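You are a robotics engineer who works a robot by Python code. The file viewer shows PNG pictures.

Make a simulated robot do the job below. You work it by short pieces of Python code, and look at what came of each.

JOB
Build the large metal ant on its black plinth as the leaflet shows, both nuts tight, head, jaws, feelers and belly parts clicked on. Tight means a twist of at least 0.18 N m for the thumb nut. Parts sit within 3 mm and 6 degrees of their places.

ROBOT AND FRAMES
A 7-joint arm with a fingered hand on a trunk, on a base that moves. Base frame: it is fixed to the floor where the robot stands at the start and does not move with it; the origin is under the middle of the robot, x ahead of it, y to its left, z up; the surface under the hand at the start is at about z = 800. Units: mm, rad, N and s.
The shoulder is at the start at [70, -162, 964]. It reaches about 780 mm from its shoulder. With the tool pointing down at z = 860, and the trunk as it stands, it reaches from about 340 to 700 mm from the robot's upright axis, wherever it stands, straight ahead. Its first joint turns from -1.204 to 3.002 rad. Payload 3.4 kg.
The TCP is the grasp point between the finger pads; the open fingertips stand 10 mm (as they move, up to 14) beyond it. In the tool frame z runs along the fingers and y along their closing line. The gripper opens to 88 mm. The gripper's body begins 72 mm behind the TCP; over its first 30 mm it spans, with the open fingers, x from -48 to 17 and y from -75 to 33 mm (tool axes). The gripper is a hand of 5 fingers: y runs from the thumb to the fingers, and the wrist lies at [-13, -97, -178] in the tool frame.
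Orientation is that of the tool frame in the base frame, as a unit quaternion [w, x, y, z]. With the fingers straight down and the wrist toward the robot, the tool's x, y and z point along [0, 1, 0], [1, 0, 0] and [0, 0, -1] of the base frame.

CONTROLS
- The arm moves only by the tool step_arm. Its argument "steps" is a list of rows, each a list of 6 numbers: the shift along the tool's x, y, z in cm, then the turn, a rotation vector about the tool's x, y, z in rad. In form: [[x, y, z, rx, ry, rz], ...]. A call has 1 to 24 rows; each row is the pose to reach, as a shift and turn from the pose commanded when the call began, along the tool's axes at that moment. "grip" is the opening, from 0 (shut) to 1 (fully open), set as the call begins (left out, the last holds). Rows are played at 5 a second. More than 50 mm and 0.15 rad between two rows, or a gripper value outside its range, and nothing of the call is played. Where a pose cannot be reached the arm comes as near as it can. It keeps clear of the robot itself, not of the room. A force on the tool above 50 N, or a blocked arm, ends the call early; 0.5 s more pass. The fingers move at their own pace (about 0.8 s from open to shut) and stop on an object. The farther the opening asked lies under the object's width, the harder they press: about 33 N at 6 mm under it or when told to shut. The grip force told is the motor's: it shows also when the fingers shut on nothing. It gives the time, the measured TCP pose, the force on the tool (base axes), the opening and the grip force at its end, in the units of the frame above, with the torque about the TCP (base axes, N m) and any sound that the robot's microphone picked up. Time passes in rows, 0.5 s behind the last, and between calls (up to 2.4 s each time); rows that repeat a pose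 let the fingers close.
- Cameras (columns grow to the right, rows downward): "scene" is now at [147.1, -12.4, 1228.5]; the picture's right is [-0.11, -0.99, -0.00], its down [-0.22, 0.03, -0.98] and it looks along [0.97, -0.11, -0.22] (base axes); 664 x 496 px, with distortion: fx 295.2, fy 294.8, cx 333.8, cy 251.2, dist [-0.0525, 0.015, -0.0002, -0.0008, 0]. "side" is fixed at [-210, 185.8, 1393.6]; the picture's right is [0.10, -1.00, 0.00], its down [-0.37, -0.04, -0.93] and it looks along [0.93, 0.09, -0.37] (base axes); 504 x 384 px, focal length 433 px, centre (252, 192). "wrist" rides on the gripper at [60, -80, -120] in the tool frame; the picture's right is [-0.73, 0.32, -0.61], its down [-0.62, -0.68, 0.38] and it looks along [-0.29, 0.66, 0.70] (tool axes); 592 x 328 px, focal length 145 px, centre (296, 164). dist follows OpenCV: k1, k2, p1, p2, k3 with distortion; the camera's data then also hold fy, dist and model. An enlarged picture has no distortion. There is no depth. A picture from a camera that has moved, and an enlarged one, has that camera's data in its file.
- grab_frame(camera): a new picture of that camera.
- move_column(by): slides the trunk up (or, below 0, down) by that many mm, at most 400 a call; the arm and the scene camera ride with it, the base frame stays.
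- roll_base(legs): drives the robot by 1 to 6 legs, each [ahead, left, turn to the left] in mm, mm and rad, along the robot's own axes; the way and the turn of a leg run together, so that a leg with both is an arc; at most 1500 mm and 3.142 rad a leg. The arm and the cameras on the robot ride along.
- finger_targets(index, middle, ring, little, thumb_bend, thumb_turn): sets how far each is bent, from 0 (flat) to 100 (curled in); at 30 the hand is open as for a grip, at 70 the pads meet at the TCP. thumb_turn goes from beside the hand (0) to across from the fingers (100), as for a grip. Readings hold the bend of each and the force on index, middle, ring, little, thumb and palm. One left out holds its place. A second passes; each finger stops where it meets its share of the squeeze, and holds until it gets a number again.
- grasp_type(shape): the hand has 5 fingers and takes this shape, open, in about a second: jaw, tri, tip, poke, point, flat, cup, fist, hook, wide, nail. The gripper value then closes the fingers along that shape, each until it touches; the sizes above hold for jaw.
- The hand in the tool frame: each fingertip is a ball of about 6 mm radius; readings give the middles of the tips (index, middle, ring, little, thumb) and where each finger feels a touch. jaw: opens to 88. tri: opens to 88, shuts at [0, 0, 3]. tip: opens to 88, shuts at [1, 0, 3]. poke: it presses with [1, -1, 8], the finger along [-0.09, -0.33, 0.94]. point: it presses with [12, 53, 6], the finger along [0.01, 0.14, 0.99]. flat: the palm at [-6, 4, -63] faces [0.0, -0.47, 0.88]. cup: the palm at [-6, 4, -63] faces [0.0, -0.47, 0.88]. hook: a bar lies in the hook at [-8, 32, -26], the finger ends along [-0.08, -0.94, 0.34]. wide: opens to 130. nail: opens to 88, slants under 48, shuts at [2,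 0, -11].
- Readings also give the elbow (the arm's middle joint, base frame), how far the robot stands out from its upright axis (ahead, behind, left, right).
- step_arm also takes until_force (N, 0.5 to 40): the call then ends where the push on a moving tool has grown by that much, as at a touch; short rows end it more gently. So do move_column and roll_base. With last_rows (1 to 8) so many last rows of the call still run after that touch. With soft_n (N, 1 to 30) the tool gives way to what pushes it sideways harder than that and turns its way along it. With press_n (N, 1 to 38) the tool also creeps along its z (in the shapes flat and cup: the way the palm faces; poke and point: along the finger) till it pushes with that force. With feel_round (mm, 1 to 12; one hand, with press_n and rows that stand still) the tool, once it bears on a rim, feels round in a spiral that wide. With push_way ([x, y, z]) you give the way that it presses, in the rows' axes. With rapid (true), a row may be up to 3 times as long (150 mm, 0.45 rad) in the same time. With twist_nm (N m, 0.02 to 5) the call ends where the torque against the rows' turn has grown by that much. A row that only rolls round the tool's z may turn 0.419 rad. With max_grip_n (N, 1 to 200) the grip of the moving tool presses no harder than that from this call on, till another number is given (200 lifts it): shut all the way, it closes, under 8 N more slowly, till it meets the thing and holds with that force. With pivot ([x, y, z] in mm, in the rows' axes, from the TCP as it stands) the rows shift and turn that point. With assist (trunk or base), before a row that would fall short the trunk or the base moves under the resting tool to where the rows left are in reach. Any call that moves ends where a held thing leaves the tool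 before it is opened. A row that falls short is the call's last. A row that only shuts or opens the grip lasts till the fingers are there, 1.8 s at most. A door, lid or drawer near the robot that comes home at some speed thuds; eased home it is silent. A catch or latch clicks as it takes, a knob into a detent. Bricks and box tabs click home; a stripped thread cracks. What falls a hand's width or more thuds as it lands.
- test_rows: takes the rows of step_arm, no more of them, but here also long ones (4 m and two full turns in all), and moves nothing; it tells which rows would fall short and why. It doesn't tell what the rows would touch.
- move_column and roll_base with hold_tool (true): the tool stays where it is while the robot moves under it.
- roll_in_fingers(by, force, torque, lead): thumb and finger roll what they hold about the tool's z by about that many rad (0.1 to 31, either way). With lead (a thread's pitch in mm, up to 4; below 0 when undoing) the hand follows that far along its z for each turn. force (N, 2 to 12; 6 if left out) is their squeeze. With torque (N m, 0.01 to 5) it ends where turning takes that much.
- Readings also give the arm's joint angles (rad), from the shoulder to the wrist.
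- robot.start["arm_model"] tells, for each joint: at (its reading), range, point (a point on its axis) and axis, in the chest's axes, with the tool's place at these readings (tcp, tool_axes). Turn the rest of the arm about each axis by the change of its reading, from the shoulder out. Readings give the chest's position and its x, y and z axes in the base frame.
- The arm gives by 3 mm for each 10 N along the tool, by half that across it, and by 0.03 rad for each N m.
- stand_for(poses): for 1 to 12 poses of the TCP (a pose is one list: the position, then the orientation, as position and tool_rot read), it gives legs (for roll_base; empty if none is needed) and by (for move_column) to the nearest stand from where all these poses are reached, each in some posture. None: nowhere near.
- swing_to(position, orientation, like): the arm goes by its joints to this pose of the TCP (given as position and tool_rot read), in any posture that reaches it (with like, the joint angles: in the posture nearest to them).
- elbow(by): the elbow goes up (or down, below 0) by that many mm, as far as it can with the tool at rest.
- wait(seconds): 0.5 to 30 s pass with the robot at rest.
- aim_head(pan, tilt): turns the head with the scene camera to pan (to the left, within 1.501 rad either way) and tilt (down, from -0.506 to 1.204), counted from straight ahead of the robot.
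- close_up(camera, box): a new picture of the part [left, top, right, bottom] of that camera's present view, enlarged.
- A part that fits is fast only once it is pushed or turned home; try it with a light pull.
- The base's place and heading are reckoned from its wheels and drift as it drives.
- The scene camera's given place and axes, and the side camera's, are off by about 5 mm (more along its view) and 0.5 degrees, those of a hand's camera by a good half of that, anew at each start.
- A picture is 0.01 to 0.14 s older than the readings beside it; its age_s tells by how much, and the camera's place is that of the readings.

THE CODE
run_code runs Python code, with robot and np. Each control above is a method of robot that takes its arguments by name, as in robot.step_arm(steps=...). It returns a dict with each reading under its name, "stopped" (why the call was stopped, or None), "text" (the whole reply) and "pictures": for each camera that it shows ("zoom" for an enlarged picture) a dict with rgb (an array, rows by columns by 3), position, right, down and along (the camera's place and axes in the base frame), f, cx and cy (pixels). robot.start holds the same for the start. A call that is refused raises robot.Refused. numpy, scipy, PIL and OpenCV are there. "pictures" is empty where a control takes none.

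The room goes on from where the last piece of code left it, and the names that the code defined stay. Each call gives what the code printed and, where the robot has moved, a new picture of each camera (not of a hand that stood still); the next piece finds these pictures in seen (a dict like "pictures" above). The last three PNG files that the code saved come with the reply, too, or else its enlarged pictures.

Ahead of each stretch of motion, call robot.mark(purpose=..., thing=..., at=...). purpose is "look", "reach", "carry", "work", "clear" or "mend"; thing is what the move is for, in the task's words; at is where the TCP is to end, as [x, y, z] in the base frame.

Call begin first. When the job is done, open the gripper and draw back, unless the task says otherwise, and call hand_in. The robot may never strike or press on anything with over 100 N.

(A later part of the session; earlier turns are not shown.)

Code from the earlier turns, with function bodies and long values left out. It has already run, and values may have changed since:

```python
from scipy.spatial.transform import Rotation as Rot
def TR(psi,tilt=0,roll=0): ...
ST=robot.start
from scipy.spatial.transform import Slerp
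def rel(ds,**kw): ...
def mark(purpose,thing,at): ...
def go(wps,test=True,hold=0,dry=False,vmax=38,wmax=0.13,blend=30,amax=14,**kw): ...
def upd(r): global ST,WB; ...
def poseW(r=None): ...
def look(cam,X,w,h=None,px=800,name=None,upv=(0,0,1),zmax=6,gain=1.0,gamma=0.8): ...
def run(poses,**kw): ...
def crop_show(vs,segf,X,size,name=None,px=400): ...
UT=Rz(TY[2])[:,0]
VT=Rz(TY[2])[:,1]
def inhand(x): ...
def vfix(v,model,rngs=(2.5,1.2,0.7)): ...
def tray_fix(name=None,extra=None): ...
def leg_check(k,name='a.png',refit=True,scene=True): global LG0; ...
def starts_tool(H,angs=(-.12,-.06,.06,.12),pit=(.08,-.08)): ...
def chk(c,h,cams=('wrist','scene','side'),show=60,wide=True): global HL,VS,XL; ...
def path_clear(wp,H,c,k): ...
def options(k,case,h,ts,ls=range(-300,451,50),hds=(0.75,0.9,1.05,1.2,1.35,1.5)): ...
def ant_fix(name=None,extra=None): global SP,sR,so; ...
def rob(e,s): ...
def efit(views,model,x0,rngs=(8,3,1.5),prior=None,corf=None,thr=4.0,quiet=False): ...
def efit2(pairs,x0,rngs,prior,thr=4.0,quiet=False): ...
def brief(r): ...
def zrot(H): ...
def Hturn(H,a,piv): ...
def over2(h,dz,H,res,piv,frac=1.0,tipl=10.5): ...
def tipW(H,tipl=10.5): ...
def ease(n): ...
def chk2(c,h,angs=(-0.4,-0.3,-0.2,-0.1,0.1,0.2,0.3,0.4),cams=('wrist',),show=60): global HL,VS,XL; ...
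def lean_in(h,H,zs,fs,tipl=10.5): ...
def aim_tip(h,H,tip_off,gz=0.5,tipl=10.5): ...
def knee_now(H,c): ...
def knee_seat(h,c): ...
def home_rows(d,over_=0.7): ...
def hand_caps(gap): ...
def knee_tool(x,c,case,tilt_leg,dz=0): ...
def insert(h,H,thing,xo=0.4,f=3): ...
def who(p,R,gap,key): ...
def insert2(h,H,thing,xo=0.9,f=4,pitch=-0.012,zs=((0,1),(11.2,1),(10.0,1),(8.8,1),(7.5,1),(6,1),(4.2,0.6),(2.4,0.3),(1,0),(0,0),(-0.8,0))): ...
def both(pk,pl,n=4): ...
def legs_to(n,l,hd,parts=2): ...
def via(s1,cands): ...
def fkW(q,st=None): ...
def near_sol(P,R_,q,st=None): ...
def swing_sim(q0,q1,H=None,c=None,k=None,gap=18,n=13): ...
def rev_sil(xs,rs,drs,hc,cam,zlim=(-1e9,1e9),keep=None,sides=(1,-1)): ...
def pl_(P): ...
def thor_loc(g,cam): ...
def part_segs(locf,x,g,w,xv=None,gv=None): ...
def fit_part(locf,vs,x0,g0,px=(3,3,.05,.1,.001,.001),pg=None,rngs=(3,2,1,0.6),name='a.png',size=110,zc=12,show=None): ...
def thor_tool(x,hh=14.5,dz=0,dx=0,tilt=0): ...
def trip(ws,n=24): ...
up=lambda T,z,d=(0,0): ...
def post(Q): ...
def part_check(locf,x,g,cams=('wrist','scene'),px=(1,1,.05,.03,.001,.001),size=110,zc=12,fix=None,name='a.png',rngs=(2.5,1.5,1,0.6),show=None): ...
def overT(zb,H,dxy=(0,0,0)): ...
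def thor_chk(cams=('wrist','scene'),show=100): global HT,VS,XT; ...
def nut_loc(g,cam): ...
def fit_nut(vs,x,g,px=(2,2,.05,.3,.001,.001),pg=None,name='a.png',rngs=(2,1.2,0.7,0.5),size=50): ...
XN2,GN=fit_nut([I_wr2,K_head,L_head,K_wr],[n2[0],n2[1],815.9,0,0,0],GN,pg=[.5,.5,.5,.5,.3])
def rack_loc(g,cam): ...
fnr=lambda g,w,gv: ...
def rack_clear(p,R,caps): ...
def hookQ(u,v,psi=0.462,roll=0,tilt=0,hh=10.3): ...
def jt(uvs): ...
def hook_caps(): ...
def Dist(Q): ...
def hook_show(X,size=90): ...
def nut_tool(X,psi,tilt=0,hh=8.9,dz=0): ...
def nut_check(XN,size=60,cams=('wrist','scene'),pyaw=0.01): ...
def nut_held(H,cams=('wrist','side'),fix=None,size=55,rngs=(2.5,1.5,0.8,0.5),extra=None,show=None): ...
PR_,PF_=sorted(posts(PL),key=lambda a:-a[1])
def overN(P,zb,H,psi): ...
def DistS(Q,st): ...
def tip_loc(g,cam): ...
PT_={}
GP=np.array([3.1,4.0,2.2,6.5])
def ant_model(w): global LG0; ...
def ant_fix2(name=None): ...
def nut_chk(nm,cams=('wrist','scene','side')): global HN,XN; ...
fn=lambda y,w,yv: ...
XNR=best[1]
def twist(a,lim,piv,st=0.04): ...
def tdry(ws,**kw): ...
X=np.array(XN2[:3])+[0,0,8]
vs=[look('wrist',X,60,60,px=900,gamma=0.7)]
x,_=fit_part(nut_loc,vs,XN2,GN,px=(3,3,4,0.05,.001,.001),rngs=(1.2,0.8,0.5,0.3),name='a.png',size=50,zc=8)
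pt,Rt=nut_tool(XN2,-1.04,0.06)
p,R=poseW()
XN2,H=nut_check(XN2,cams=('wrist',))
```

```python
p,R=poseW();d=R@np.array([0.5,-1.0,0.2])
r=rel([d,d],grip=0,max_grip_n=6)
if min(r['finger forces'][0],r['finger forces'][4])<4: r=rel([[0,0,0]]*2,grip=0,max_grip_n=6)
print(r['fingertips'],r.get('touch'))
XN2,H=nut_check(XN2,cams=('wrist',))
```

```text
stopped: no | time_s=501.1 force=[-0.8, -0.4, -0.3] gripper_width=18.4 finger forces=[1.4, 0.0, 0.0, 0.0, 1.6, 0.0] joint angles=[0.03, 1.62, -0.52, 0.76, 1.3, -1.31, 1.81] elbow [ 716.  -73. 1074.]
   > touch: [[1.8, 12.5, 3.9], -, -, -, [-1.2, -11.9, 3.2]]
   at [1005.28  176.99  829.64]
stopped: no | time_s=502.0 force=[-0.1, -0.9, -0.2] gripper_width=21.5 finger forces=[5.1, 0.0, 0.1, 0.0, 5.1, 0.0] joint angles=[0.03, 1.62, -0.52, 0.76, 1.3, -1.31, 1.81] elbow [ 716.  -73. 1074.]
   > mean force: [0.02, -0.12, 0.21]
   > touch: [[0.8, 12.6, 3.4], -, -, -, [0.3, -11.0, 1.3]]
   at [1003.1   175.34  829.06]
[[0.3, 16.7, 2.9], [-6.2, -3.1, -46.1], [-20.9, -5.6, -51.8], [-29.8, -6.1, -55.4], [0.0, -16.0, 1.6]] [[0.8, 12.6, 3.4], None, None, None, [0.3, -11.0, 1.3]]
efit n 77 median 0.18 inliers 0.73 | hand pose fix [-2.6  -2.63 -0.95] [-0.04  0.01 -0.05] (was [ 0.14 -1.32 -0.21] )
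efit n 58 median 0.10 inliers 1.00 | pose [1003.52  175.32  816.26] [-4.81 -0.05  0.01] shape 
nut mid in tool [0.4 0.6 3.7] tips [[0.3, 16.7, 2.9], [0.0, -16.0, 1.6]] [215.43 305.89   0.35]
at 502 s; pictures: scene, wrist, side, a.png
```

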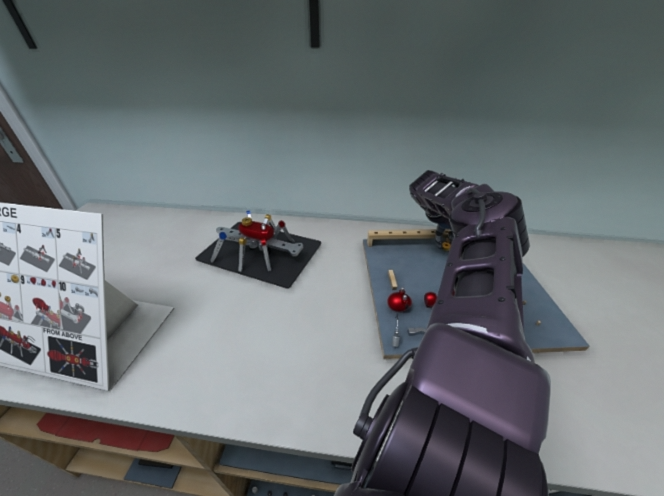

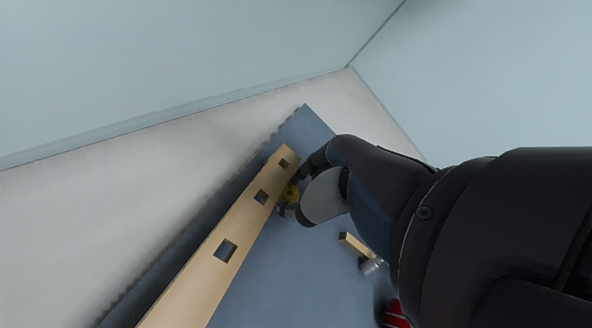

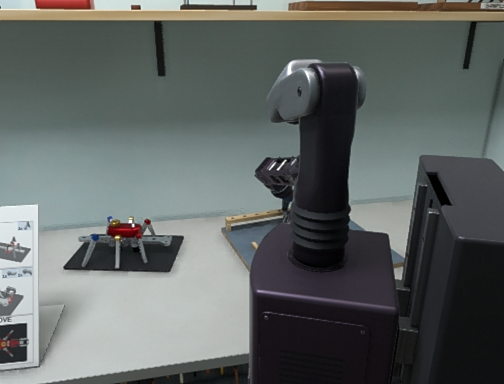

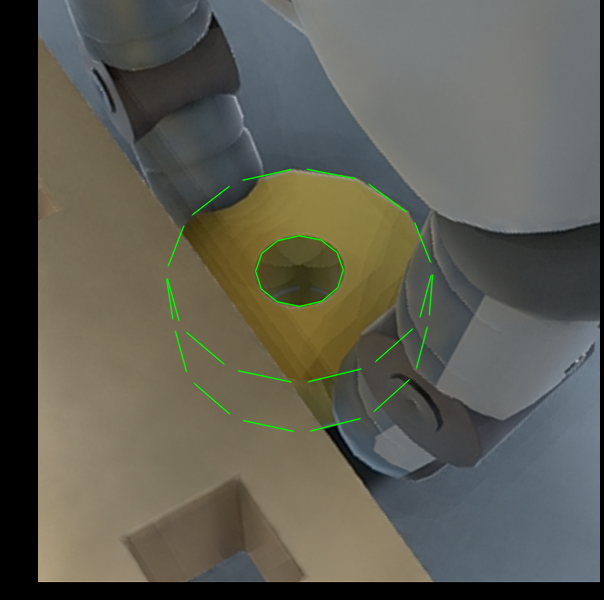

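```python
HN=H;p,R=poseW();ZP=894.5
away=-VT*1.0 if np.ndim(VT)==1 else None
print(VT,UT)
for psiF in (0.75,0.95):
    pf,Rf=overN(PF_,ZP+10,HN,psiF)
    for mid,psi,tl,ro in [((905,410,935),0.15,0.2,-0.1),((885,380,945),0.5,0,0),((900,400,935),0.2,0.1,0),((880,420,935),0.3,0.2,-0.2),((900,380,930),0.4,0.0,-0.2)]:
        ws=[(p+[0,0,10]-VT*2,R),(p+[0,0,55]-VT*15,R),(np.array(mid,float),TR(psi,tl,ro)),(pf+[3,-12,25],Rf),(pf,Rf)]
        print(psiF,mid,psi,tl,ro,tdry(ws,blend=20))
```

```text
[0.9  0.45 0.  ] [ 0.45 -0.9   0.  ]
0.75 (905, 410, 935) 0.15 0.2 -0.1 (19, 'every row is in reach')
0.75 (885, 380, 945) 0.5 0 0 (22, 'every row is in reach')
0.75 (900, 400, 935) 0.2 0.1 0 (20, 'every row is in reach')
0.75 (880, 420, 935) 0.3 0.2 -0.2 (20, 'every row is in reach')
0.75 (900, 380, 930) 0.4 0.0 -0.2 (22, 'every row is in reach')
0.95 (905, 410, 935) 0.15 0.2 -0.1 (20, 'every row is in reach')
0.95 (885, 380, 945) 0.5 0 0 (22, 'every row is in reach')
0.95 (900, 400, 935) 0.2 0.1 0 (20, 'every row is in reach')
0.95 (880, 420, 935) 0.3 0.2 -0.2 (20, 'every row is in reach')
0.95 (900, 380, 930) 0.4 0.0 -0.2 (22, 'every row is in reach')
at 502 s; pictures: scene, wrist, side
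```

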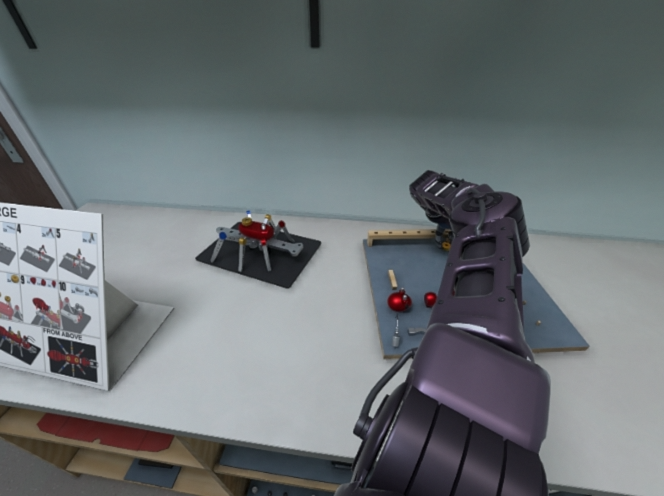

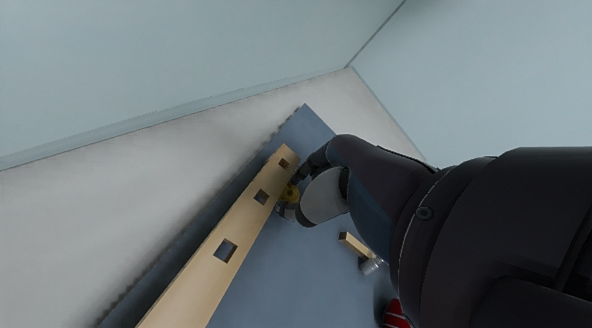

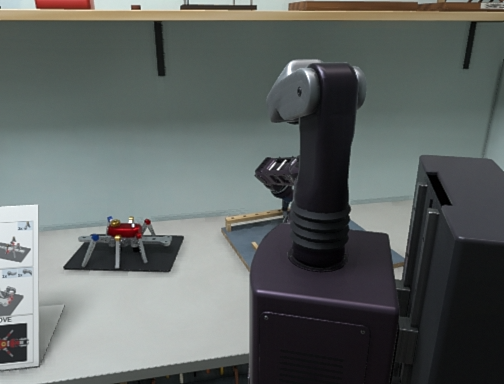

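```python
psiF=0.9;pf,Rf=overN(PF_,ZP+10,HN,psiF)
mark('carry','second thumb nut',overN(PF_,ZP-5,HN,psiF)[0])
ws=[(p+[0,0,10]-VT*2,R),(p+[0,0,55]-VT*15,R),(np.array([905,410,935.]),TR(0.15,0.2,-0.1)),(pf+[3,-12,25],Rf),(pf,Rf)]
r=go(ws,blend=20)
nut_chk('F')
```

```text
stopped: no | time_s=507.2 force=[-0.4, 0.1, -0.6] gripper_width=21.4 finger forces=[4.9, 0.0, 0.1, 0.0, 4.8, 0.0] joint angles=[-0.94, 2.17, 0.44, 1.09, 1.88, -0.65, 0.56] elbow [ 717.   80. 1162.]
   > touch: [[0.8, 12.8, 3.4], -, -, -, [0.2, -10.9, 2.0]]
   at [806.47 607.6  916.82] off [-0.62  1.32  0.13] deg [-0.09 -0.14  0.36]
efit n 1101 median 0.17 inliers 0.92 | hand pose fix [ 1.39  2.74 -1.22] [ 0.03 -0.09 -0.12] (was [ 0.22  0.54 -0.38] )
view fixes [[1.82, -0.75], [1.69, -1.56]]
efit n 200 median 0.11 inliers 0.95 | nut [806.82 610.28 904.26] axis lean deg [2.9 1.9] mid in tool [0.5 0.4 3.3] axis in tool [ 0.03  0.05 -1.  ]
underside - post tip [-0.16  3.16  9.76]
at 507 s; pictures: scene, wrist, side, a.png
```

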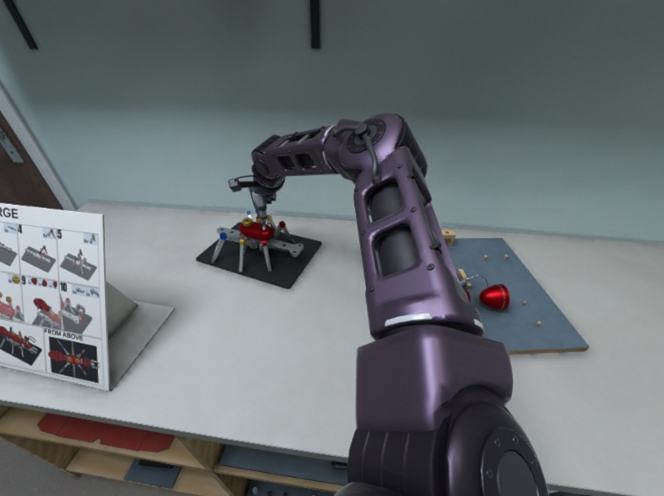

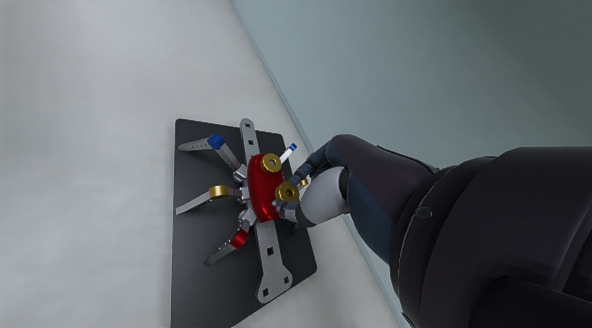

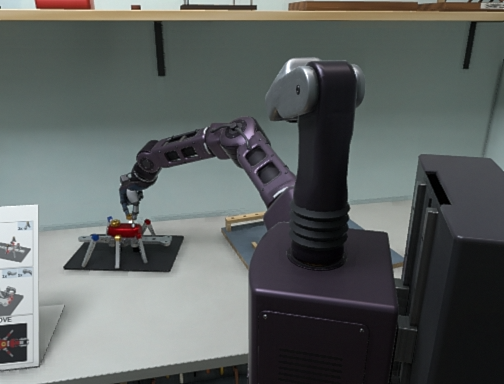

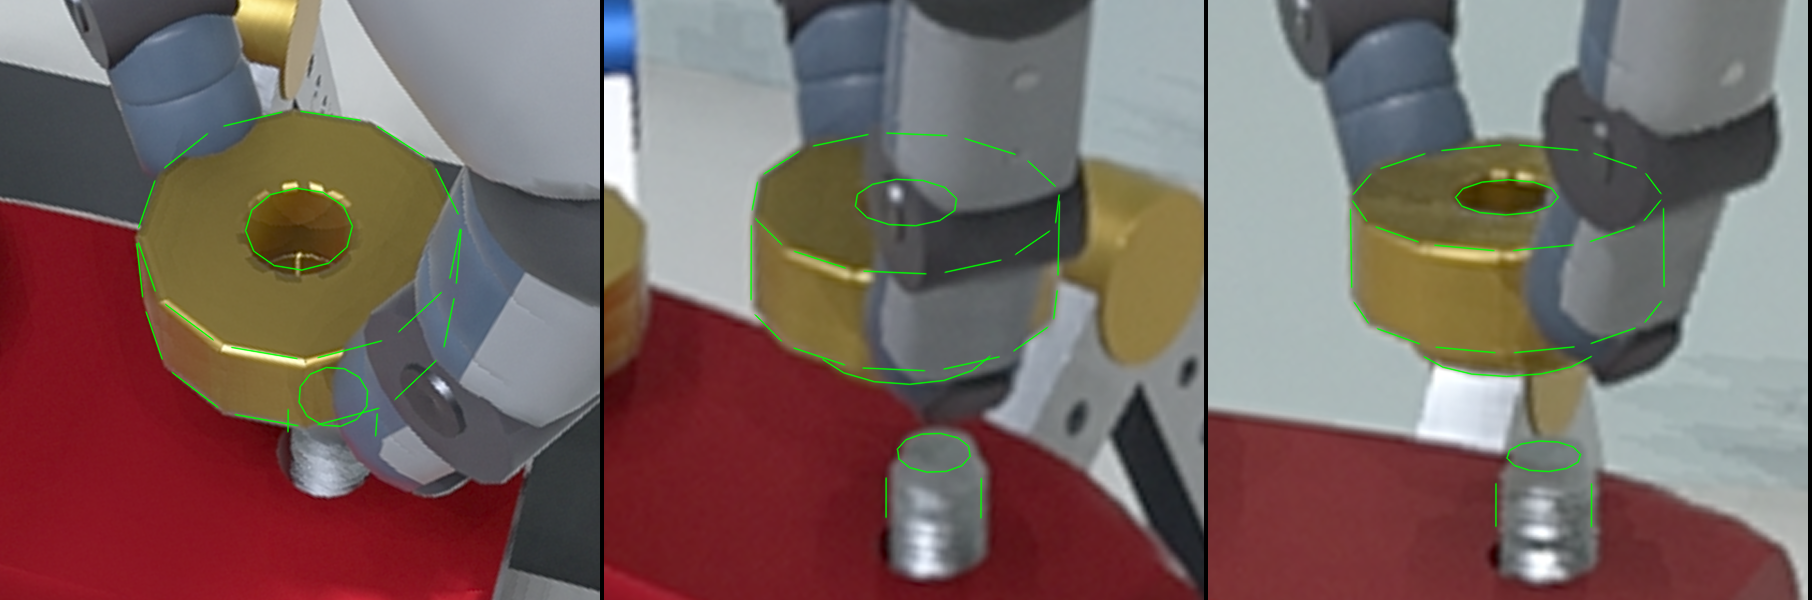

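```python
X=np.array([PF_[0],PF_[1],893]);vs=[look(cm,X,160,110,px=1100,gamma=0.7) for cm in ('scene','side')]
print([vfix(v,ant_model).tolist() for v in vs])
fn=lambda y,w,yv:part_segs(tip_loc,y,GP,w,yv)
y=efit2([(v,fn) for v in vs],PT_['F'].copy(),(1.0,0.6,0.4),(0.2,1,0.2,1e-3,1e-3,1e-3));print(y,PT_['F'],GP)
crop_show(vs,lambda w:fn(y,w,y)+ant_model(w)+part_segs(nut_loc,XNR,GN,w),X+[0,20,-5],110,'a.png',px=900)
for a in (-1.2,-0.9,-0.6,0.6,0.9,1.2):
    print(a,robot.test_rows(steps=[[0,0,1.5,0,0,0]]+[[0,0,1.5,0,0,a*(i+1)/6] for i in range(6)])['text'].split('\n')[0][:120])
print(ST['text'])
```

```text
[[1.72, -0.86], [1.68, -1.66]]
efit n 33 median 0.06 inliers 1.00 | [807.24 606.86 894.82  -0.    -0.    -0.  ] [806.98 607.12 894.5   -0.    -0.    -0.  ] [3.1 4.  2.2 6.5]
-1.2 would fall short: row 5, 6, 7 (row 5: joint 1, 5 at its end (1 is at the shoulder); short by 2.0 mm and 0.122 rad; no cl
-0.9 would fall short: row 6, 7 (row 6: joint 1, 5 at its end (1 is at the shoulder); short by 1.0 mm and 0.087 rad; no clear
-0.6 every row is in reach
0.6 every row is in reach
0.9 every row is in reach
1.2 would fall short: row 7 (row 7: joint 1, 2 at its end (1 is at the shoulder); short by 2.0 mm and 0.122 rad; another pos
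time_s: 507.2
position: [831.0, 582.6, 917.2]
tool_rot: [-0.026, 0.341, 0.94, 0.007]
force: [-0.4, 0.1, -0.6]
ft_torque: [0.02, -0.03, 0.03]
gripper_width: 21.4
finger_force: 6.2
shape: tip
bend: [60.0, 100.0, 100.0, 100.0, 61.0, 100.0]
finger forces: [4.9, 0.0, 0.1, 0.0, 4.8, 0.0]
fingertips: [[0.3, 16.7, 2.9], [-7.5, -1.2, -48.7], [-20.8, -4.5, -54.9], [-31.2, -4.9, -58.7], [0.0, -16.0, 1.6]]
touch: [[0.8, 12.8, 3.4], -, -, -, [0.2, -10.9, 2.0]]
joint angles: [-0.939, 2.173, 0.44, 1.093, 1.878, -0.651, 0.555]
elbow: [677.0, 265.1, 1161.6]
joints allow a turn about the tool's z of: [1.047, -0.524]
trunk travel left (down, up): [-559.0, 381.0]
robot x, y, heading: [234.2, 99.4, 1.409]
stands out: [612.0, 261.0, 261.0, 568.0]
chest position: [237.1, 99.5, 1072.8]
chest axes: [[0.1627, 0.9867, -0.0008], [-0.9867, 0.1627, 0.0026], [0.0026, 0.0003, 1.0]]
head pan, tilt: [-1.014, 0.665]
at 507 s; pictures: scene, wrist, side, a.png
```

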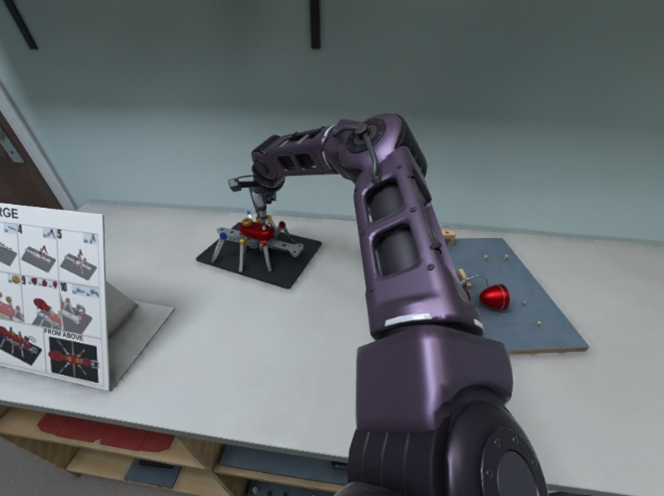

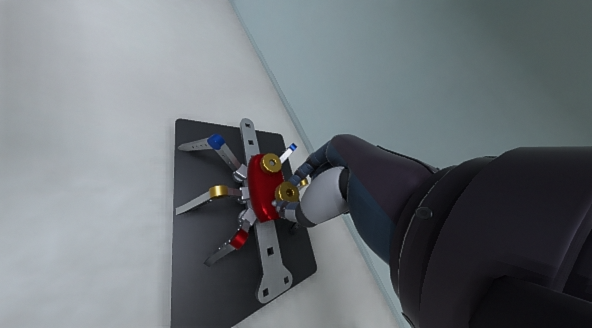

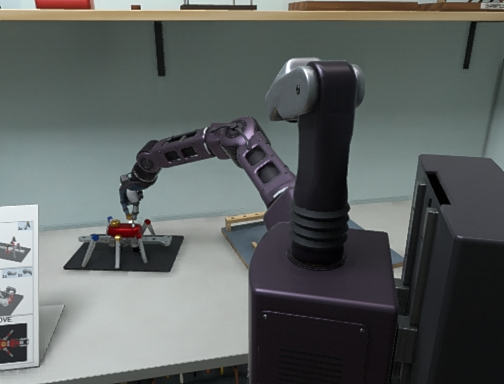

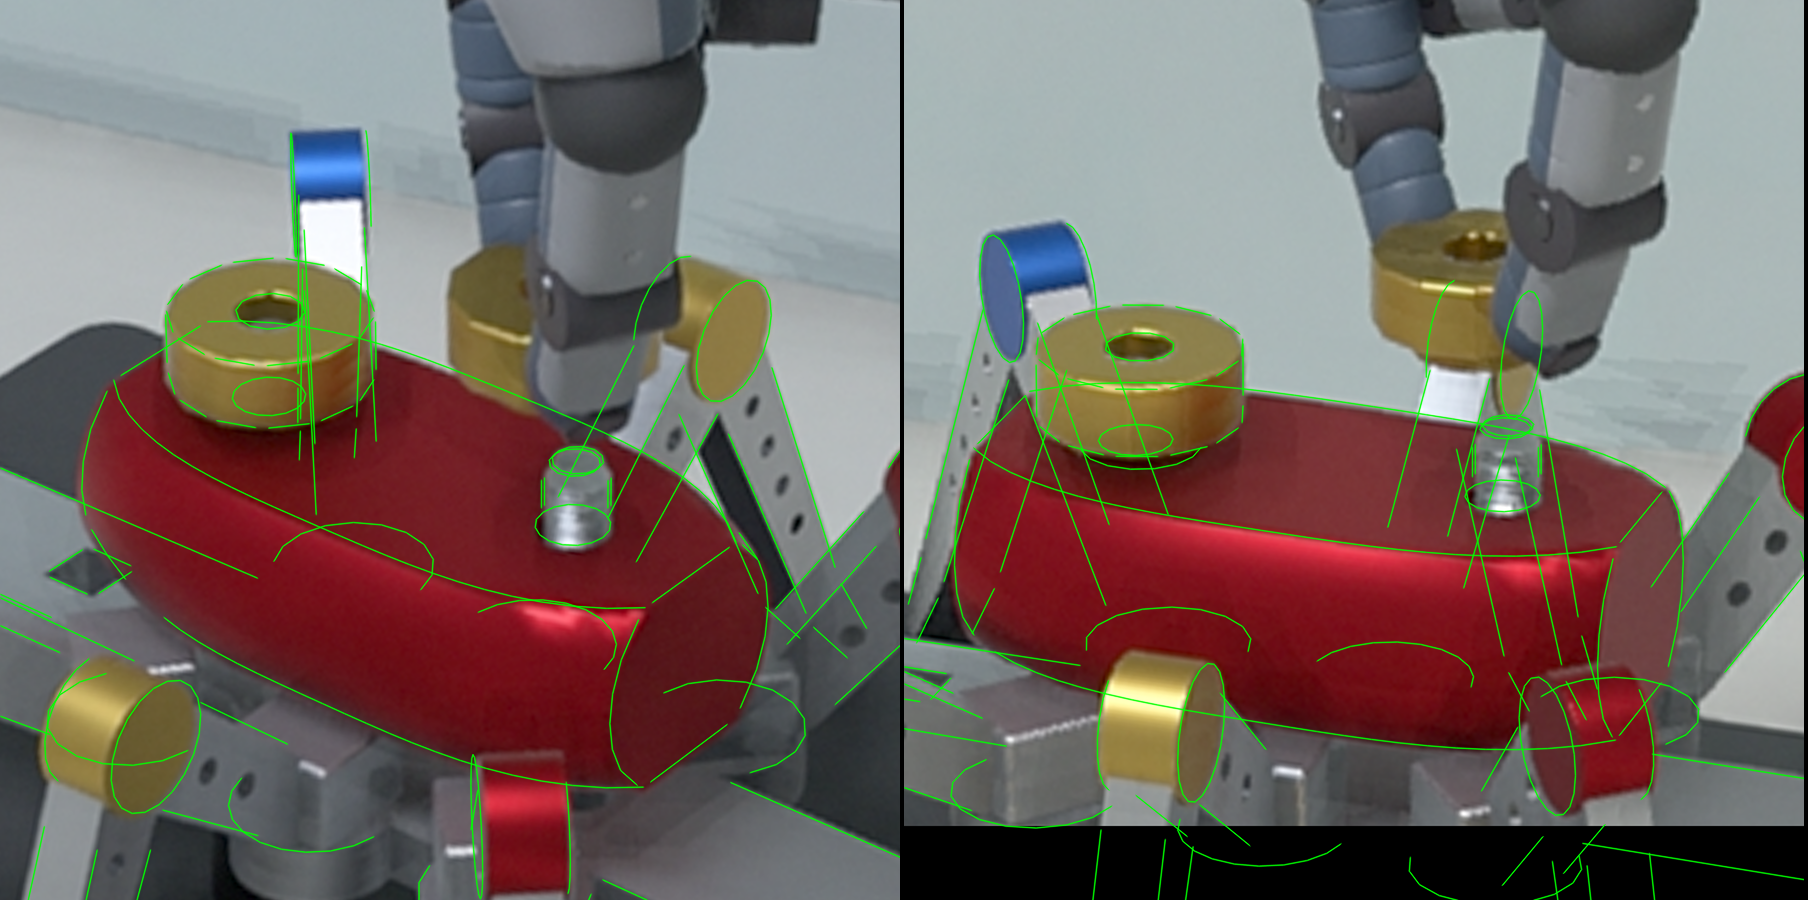

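```python
PT_['F'][:3]=[807.1,606.95,894.7];PF_=PT_['F'][:2].copy();ZP=894.7
pf,Rf=overN(PF_,ZP+1.8,HN,psiF);p,R=poseW()
r=run([(pf+[0,0,5],Rf),(pf+[0,0,1.5],Rf),(pf,Rf)])
nut_chk('F')
```

```text
stopped: no | time_s=507.9 force=[-0.5, -0.7, -0.2] gripper_width=21.4 finger forces=[5.0, 0.0, 0.1, 0.1, 5.0, 0.0] joint angles=[-0.89, 2.17, 0.35, 1.19, 1.74, -0.56, 0.71] elbow [ 717.   69. 1164.]
   > touch: [[0.8, 13.2, 3.1], -, -, -, [-0.6, -11.1, 1.4]]
   at [806.93 604.3  908.23] off [-0.32 -1.82  0.01] deg [-0.13  0.16  0.23]
efit n 1109 median 0.16 inliers 0.92 | hand pose fix [ 1.56  2.07 -1.2 ] [ 0.11  0.03 -0.24] (was [ 0.27 -0.28 -0.27] )
view fixes [[2.0, -0.78], [1.84, -1.7]]
efit n 185 median 0.12 inliers 0.92 | nut [807.21 607.34 896.43] axis lean deg [ 0.8 -1.4] mid in tool [ 0.8 -0.3  2.4] axis in tool [ 0.01  0.04 -1.  ]
underside - post tip [0.11 0.39 1.73]
at 508 s; pictures: scene, wrist, side, a.png
```

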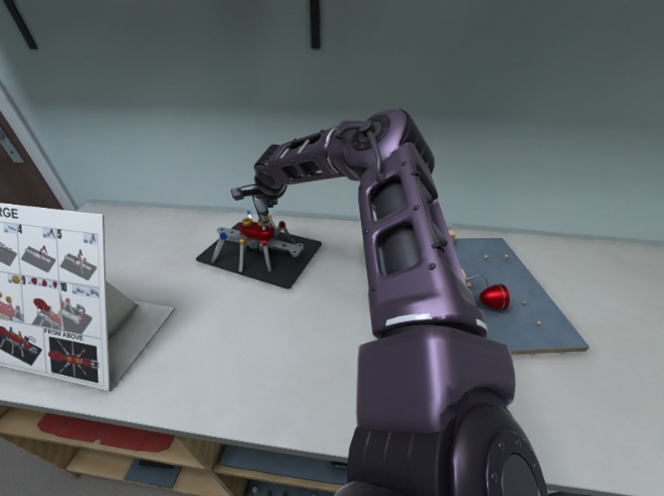

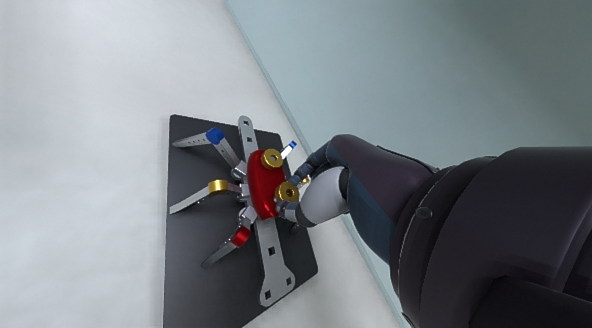

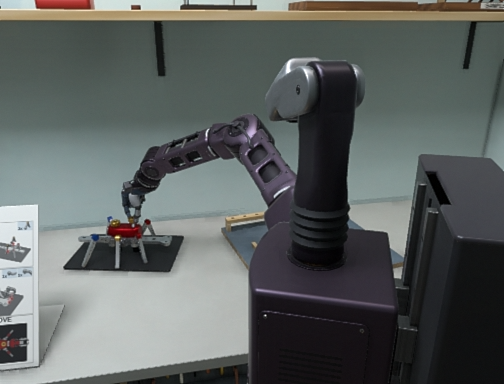

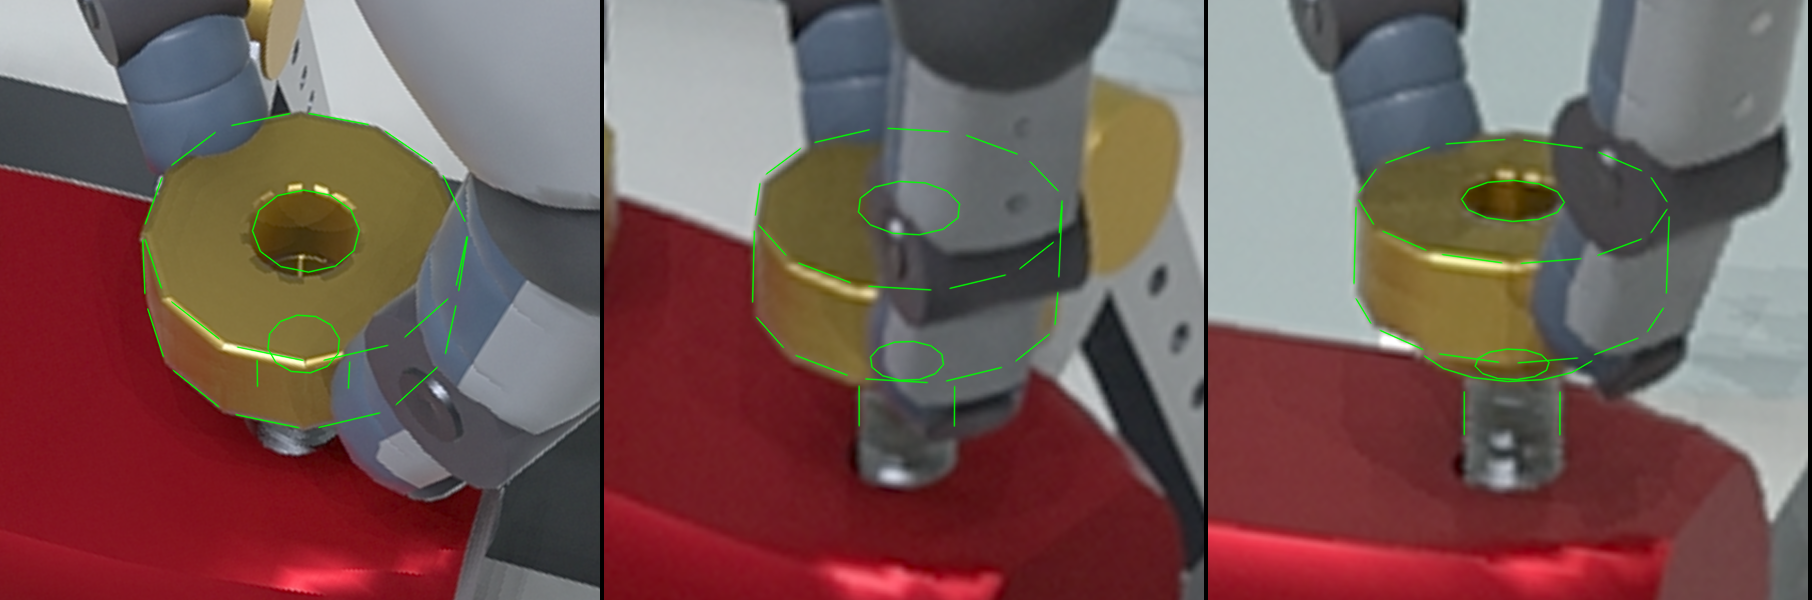

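```python
r=rel([[-0.1,-0.3,-z] for z in (1.5,3,4.5,6,7.5,8.5)],until_force=2.0)
nut_chk('F')
```

```text
stopped: stopped in row 6: the force on the tool  | time_s=509.6 force=[-1.9, 1.8, -1.5] gripper_width=20.8 finger forces=[4.9, 0.0, 0.1, 0.1, 5.6, 0.0] joint angles=[-0.9, 2.16, 0.35, 1.19, 1.74, -0.54, 0.72] elbow [ 714.   75. 1165.]
   > touch: [[1.2, 12.4, 2.9], -, -, -, [0.7, -11.0, 3.1]]
   at [806.78 603.84 903.05]
efit n 1086 median 0.15 inliers 0.92 | hand pose fix [ 3.03  1.1  -0.8 ] [ 0.    0.01 -0.15] (was [ 1.51 -0.73  0.25] )
view fixes [[1.97, -0.65], [1.69, -1.68]]
efit n 194 median 0.11 inliers 0.96 | nut [806.71 606.63 889.99] axis lean deg [2.1 1.4] mid in tool [ 1.5 -0.1  3.6] axis in tool [ 0.02  0.09 -1.  ]
underside - post tip [-0.39 -0.32 -4.71]
at 510 s; pictures: scene, wrist, side, a.png
```

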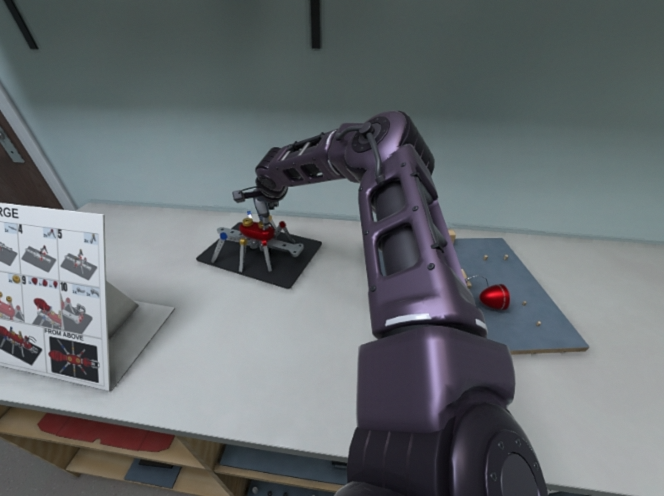

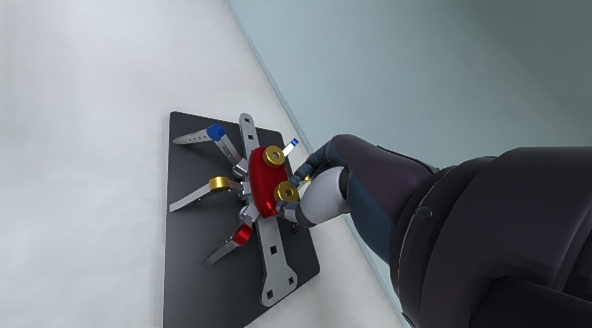

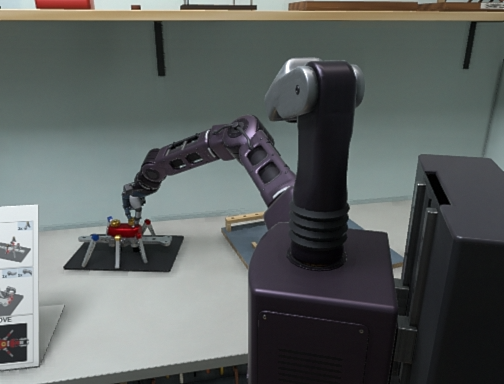

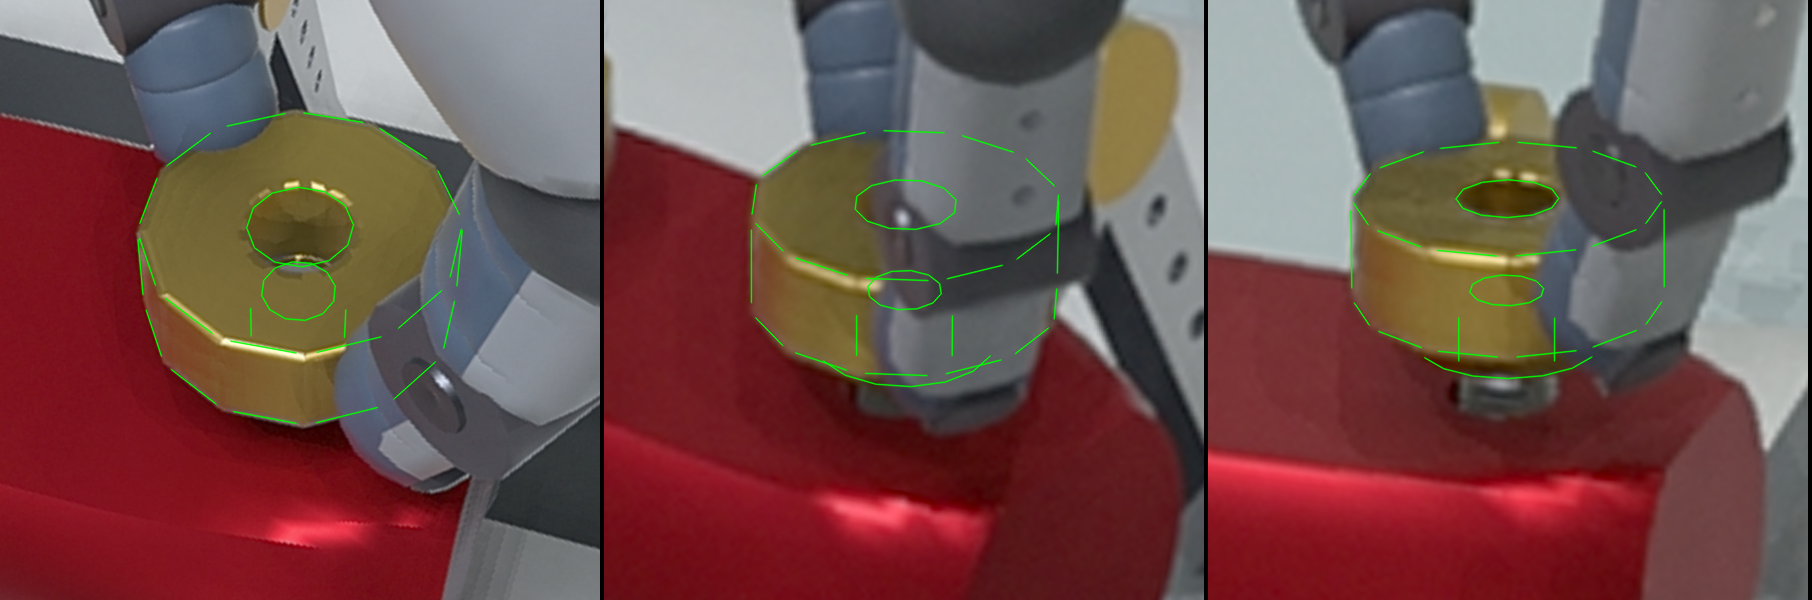

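```python
Rt=TR(0.9);pt=np.array([PF_[0],PF_[1],900.7])-Rt@np.array([0.0,0.0,0]);p,R=poseW()
mark('work','front thumb nut: screw down',pt-[0,0,5])
Rm=Slerp([0,1],Rot.from_matrix([R,Rt]))(0.5).as_matrix()
r=run([(p,R),((p+pt)/2,Rm),(pt,Rt)],grip=30/88)
print(r['fingertips'])
HN=inhand(np.array([PF_[0],PF_[1],890,XN[3],0,0]));nut_chk('F');print(poseW()[0])
```

```text
stopped: no | time_s=511.3 force=[-0.5, -0.5, -0.1] gripper_width=30.1 finger forces=[0.1, 0.0, 0.0, 0.0, 0.0, 0.1] joint angles=[-0.94, 2.19, 0.38, 1.14, 1.79, -0.61, 0.66] elbow [ 712.   84. 1163.]
   at [805.72 603.73 901.02] off [-1.38 -3.22  0.32] deg [ 0.39 -0.04  0.11]
[[1.1, 21.4, 2.4], [-6.7, -3.2, -40.1], [-21.2, -5.9, -47.0], [-31.5, -7.0, -52.7], [0.4, -21.9, 1.5]]
efit n 1088 median 0.15 inliers 0.92 | hand pose fix [ 2.22  2.54 -0.75] [ 0.01 -0.06 -0.15] (was [ 0.84  0.6  -0.28] )
view fixes [[1.84, -0.68], [1.67, -1.68]]
efit n 229 median 0.11 inliers 0.97 | nut [806.74 606.81 890.  ] axis lean deg [2.1 0.3] mid in tool [0.7 0.9 2.1] axis in tool [-0.02  0.03 -1.  ]
underside - post tip [-0.36 -0.14 -4.7 ]
[807.03 605.72 900.55]
at 511 s; pictures: scene, wrist, side, a.png
```

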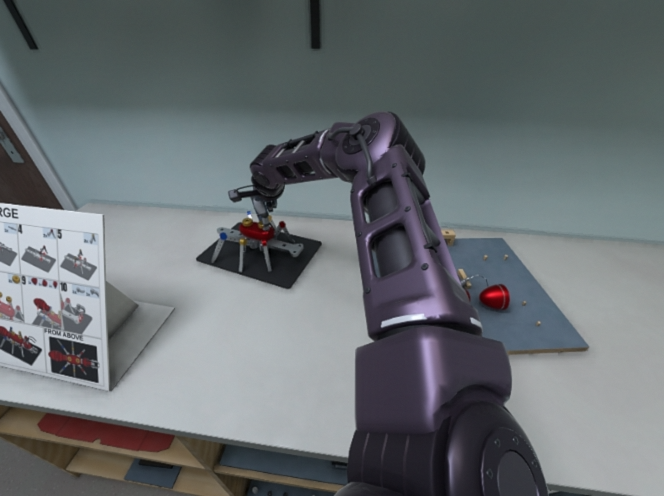

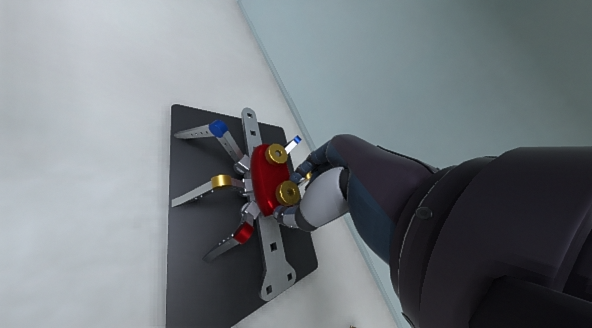

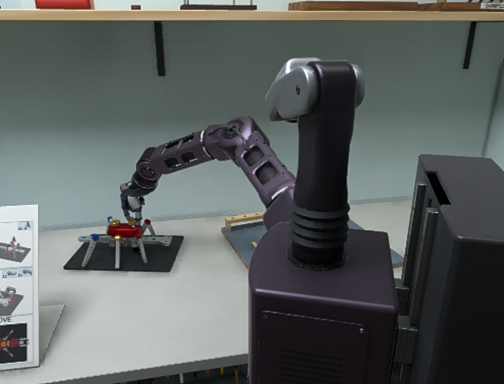

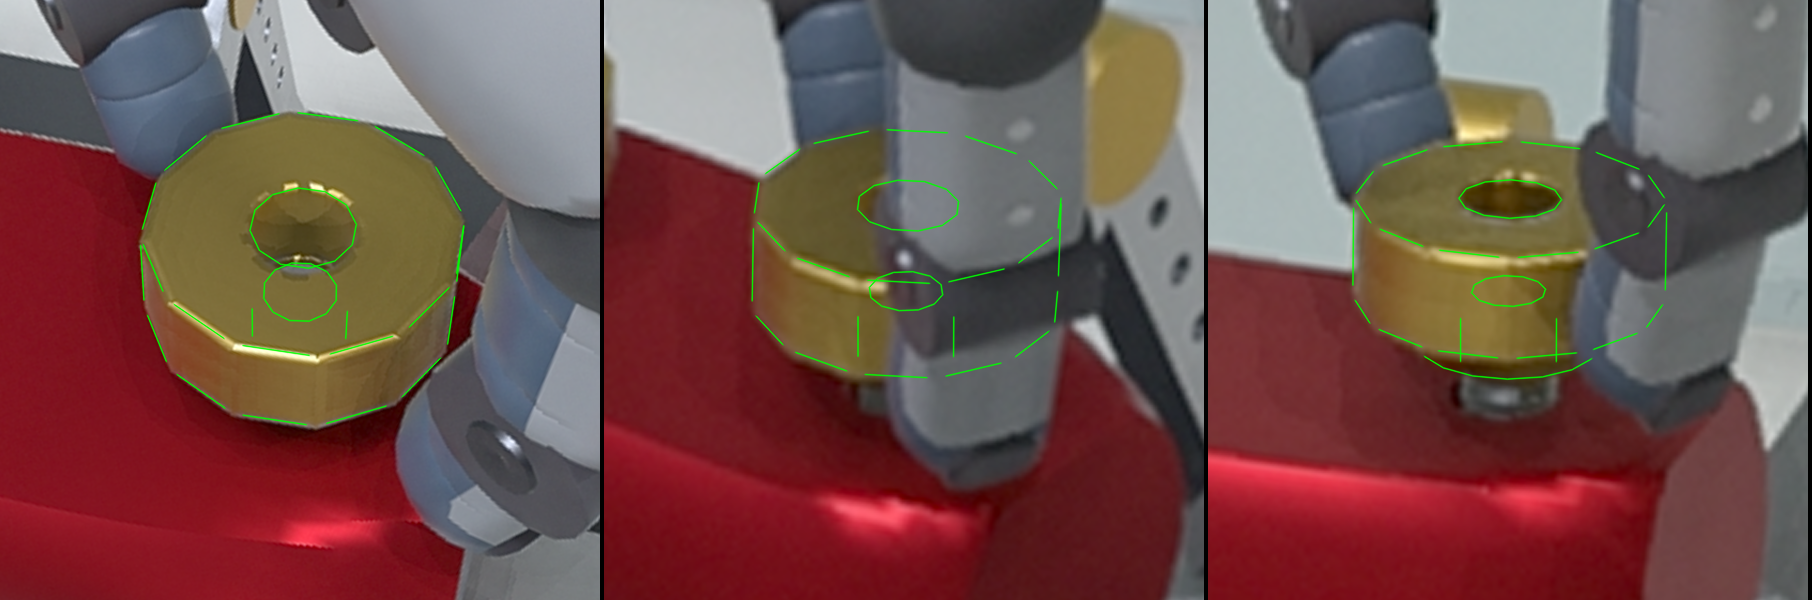

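```python
r=upd(robot.roll_in_fingers(by=9,force=6,lead=1.25));brief(r);print(r['fingertips'],r['ft_torque'])
HN=inhand(np.array([PF_[0],PF_[1],888.4,XN[3],0,0]));nut_chk('F');print(poseW()[0])
```

```text
stopped: no | time_s=540.0 force=[-0.1, -0.9, 0.3] gripper_width=28.5 finger forces=[0.1, 0.0, 0.1, 0.0, 0.0, 0.0] joint angles=[-0.94, 2.19, 0.38, 1.14, 1.8, -0.6, 0.66] elbow [ 715.   85. 1161.]
   > mean force: [1.27, 0.83, 0.13]
   > fingers rolled: 8.954
   > strokes: 13
[[4.4, 20.2, 4.9], [-7.0, -2.3, -43.6], [-21.2, -5.2, -49.3], [-30.7, -5.6, -54.5], [-4.7, -19.8, 1.2]] [-0.01, 0.01, -0.01]
efit n 1102 median 0.14 inliers 0.91 | hand pose fix [ 0.96  2.45 -1.01] [ 0.1  -0.04 -0.12] (was [-0.17  0.12 -0.12] )
view fixes [[1.8, -0.61], [1.66, -1.66]]
efit n 242 median 0.10 inliers 0.94 | nut [806.88 606.81 887.79] axis lean deg [0.3 0.5] mid in tool [1.4 0.4 3. ] axis in tool [ 0.    0.02 -1.  ]
underside - post tip [-0.22 -0.14 -6.91]
[807.77 605.65 899.29]
at 540 s; pictures: scene, wrist, side, a.png
```

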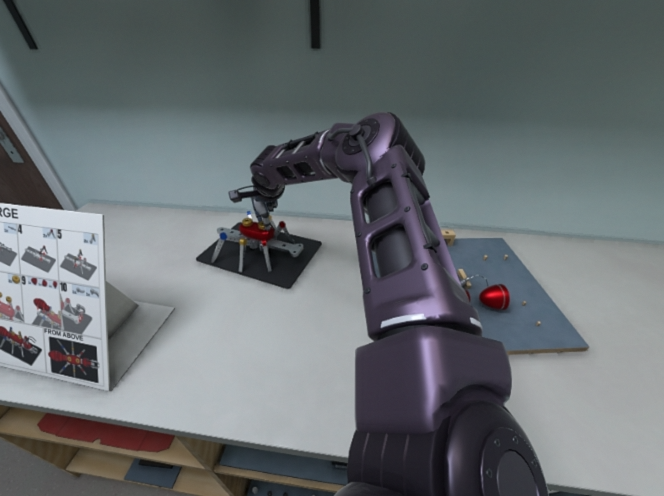

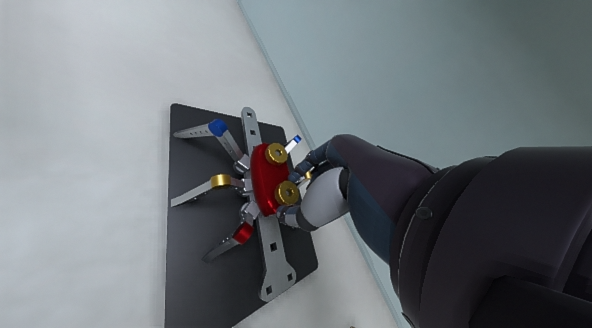

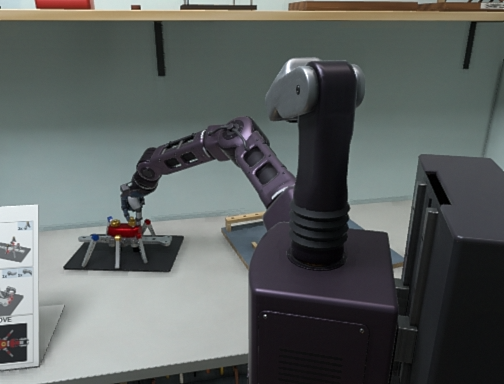

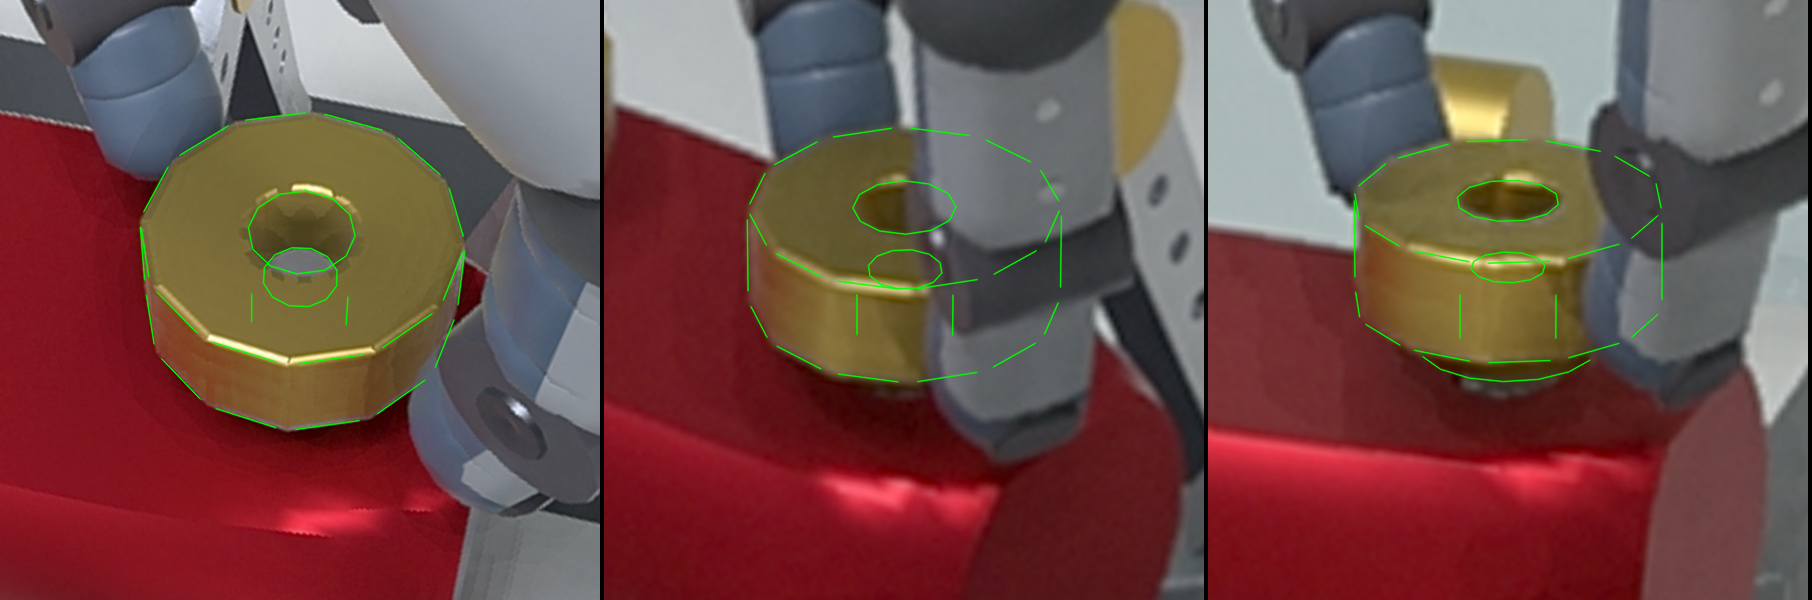

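```python
p,R=poseW();r=rel([R@np.array([1.2,0.3,1.0])])
r=upd(robot.roll_in_fingers(by=20,force=6,lead=1.25,torque=0.25));print(r['text'])
HN=inhand(np.array([PF_[0],PF_[1],885,XN[3],0,0]));nut_chk('F');print(poseW())
```

```text
stopped: no | time_s=540.5 force=[-0.5, 0.3, 0.5] gripper_width=30.9 finger forces=[0.0, 0.1, 0.1, 0.1, 0.1, 0.0] joint angles=[-0.94, 2.19, 0.38, 1.14, 1.79, -0.6, 0.66] elbow [ 715.   85. 1161.]
   at [805.87 604.04 898.8 ]
time_s: 620.9
position: [825.1, 575.4, 894.8]
tool_rot: [0.001, 0.649, 0.761, -0.006]
force: [-0.4, 0.8, 0.1]
mean force: [0.14, -0.48, -0.07]
ft_torque: [0.01, -0.01, 0.01]
gripper_width: 48.4
finger_force: 0.0
shape: tip
bend: [48.0, 93.0, 95.0, 96.0, 48.0, 100.0]
finger forces: [0.1, 0.1, 0.1, 0.0, 0.1, 0.1]
fingertips: [[0.0, 29.9, 3.6], [-7.4, -3.5, -40.2], [-20.5, -5.8, -47.8], [-30.6, -7.0, -51.4], [-0.2, -32.2, 2.0]]
joint angles: [-1.042, 2.403, 0.318, 1.058, 1.696, -0.944, 1.491]
elbow: [638.4, 322.1, 1169.0]
trunk travel left (down, up): [-559.0, 381.0]
robot x, y, heading: [234.2, 99.4, 1.409]
stands out: [613.0, 261.0, 261.0, 551.0]
chest position: [237.7, 99.5, 1073.9]
chest axes: [[0.1627, 0.9867, -0.0009], [-0.9867, 0.1628, 0.0023], [0.0024, 0.0005, 1.0]]
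head pan, tilt: [-1.014, 0.665]
fingers rolled: 16.371
strokes: 24
efit n 1058 median 0.16 inliers 0.91 | hand pose fix [ 2.5   1.89 -1.85] [ 0.18 -0.1  -0.07] (was [ 0.78  0.16 -0.69] )
view fixes [[1.85, -0.45], [1.53, -1.4]]
efit n 235 median 0.14 inliers 0.96 | nut [806.92 606.88 884.6 ] axis lean deg [ 1.8 -0.6] mid in tool [ 4.3  5.  -0.2] axis in tool [-0.02  0.02 -1.  ]
underside - post tip [ -0.18  -0.07 -10.1 ]
(array([803.04, 601.63, 892.95]), array([[-0.19,  0.98, -0.01],
       [ 0.98,  0.19, -0.01],
       [-0.01, -0.01, -1.  ]]))
at 621 s; pictures: scene, wrist, side, a.png
```

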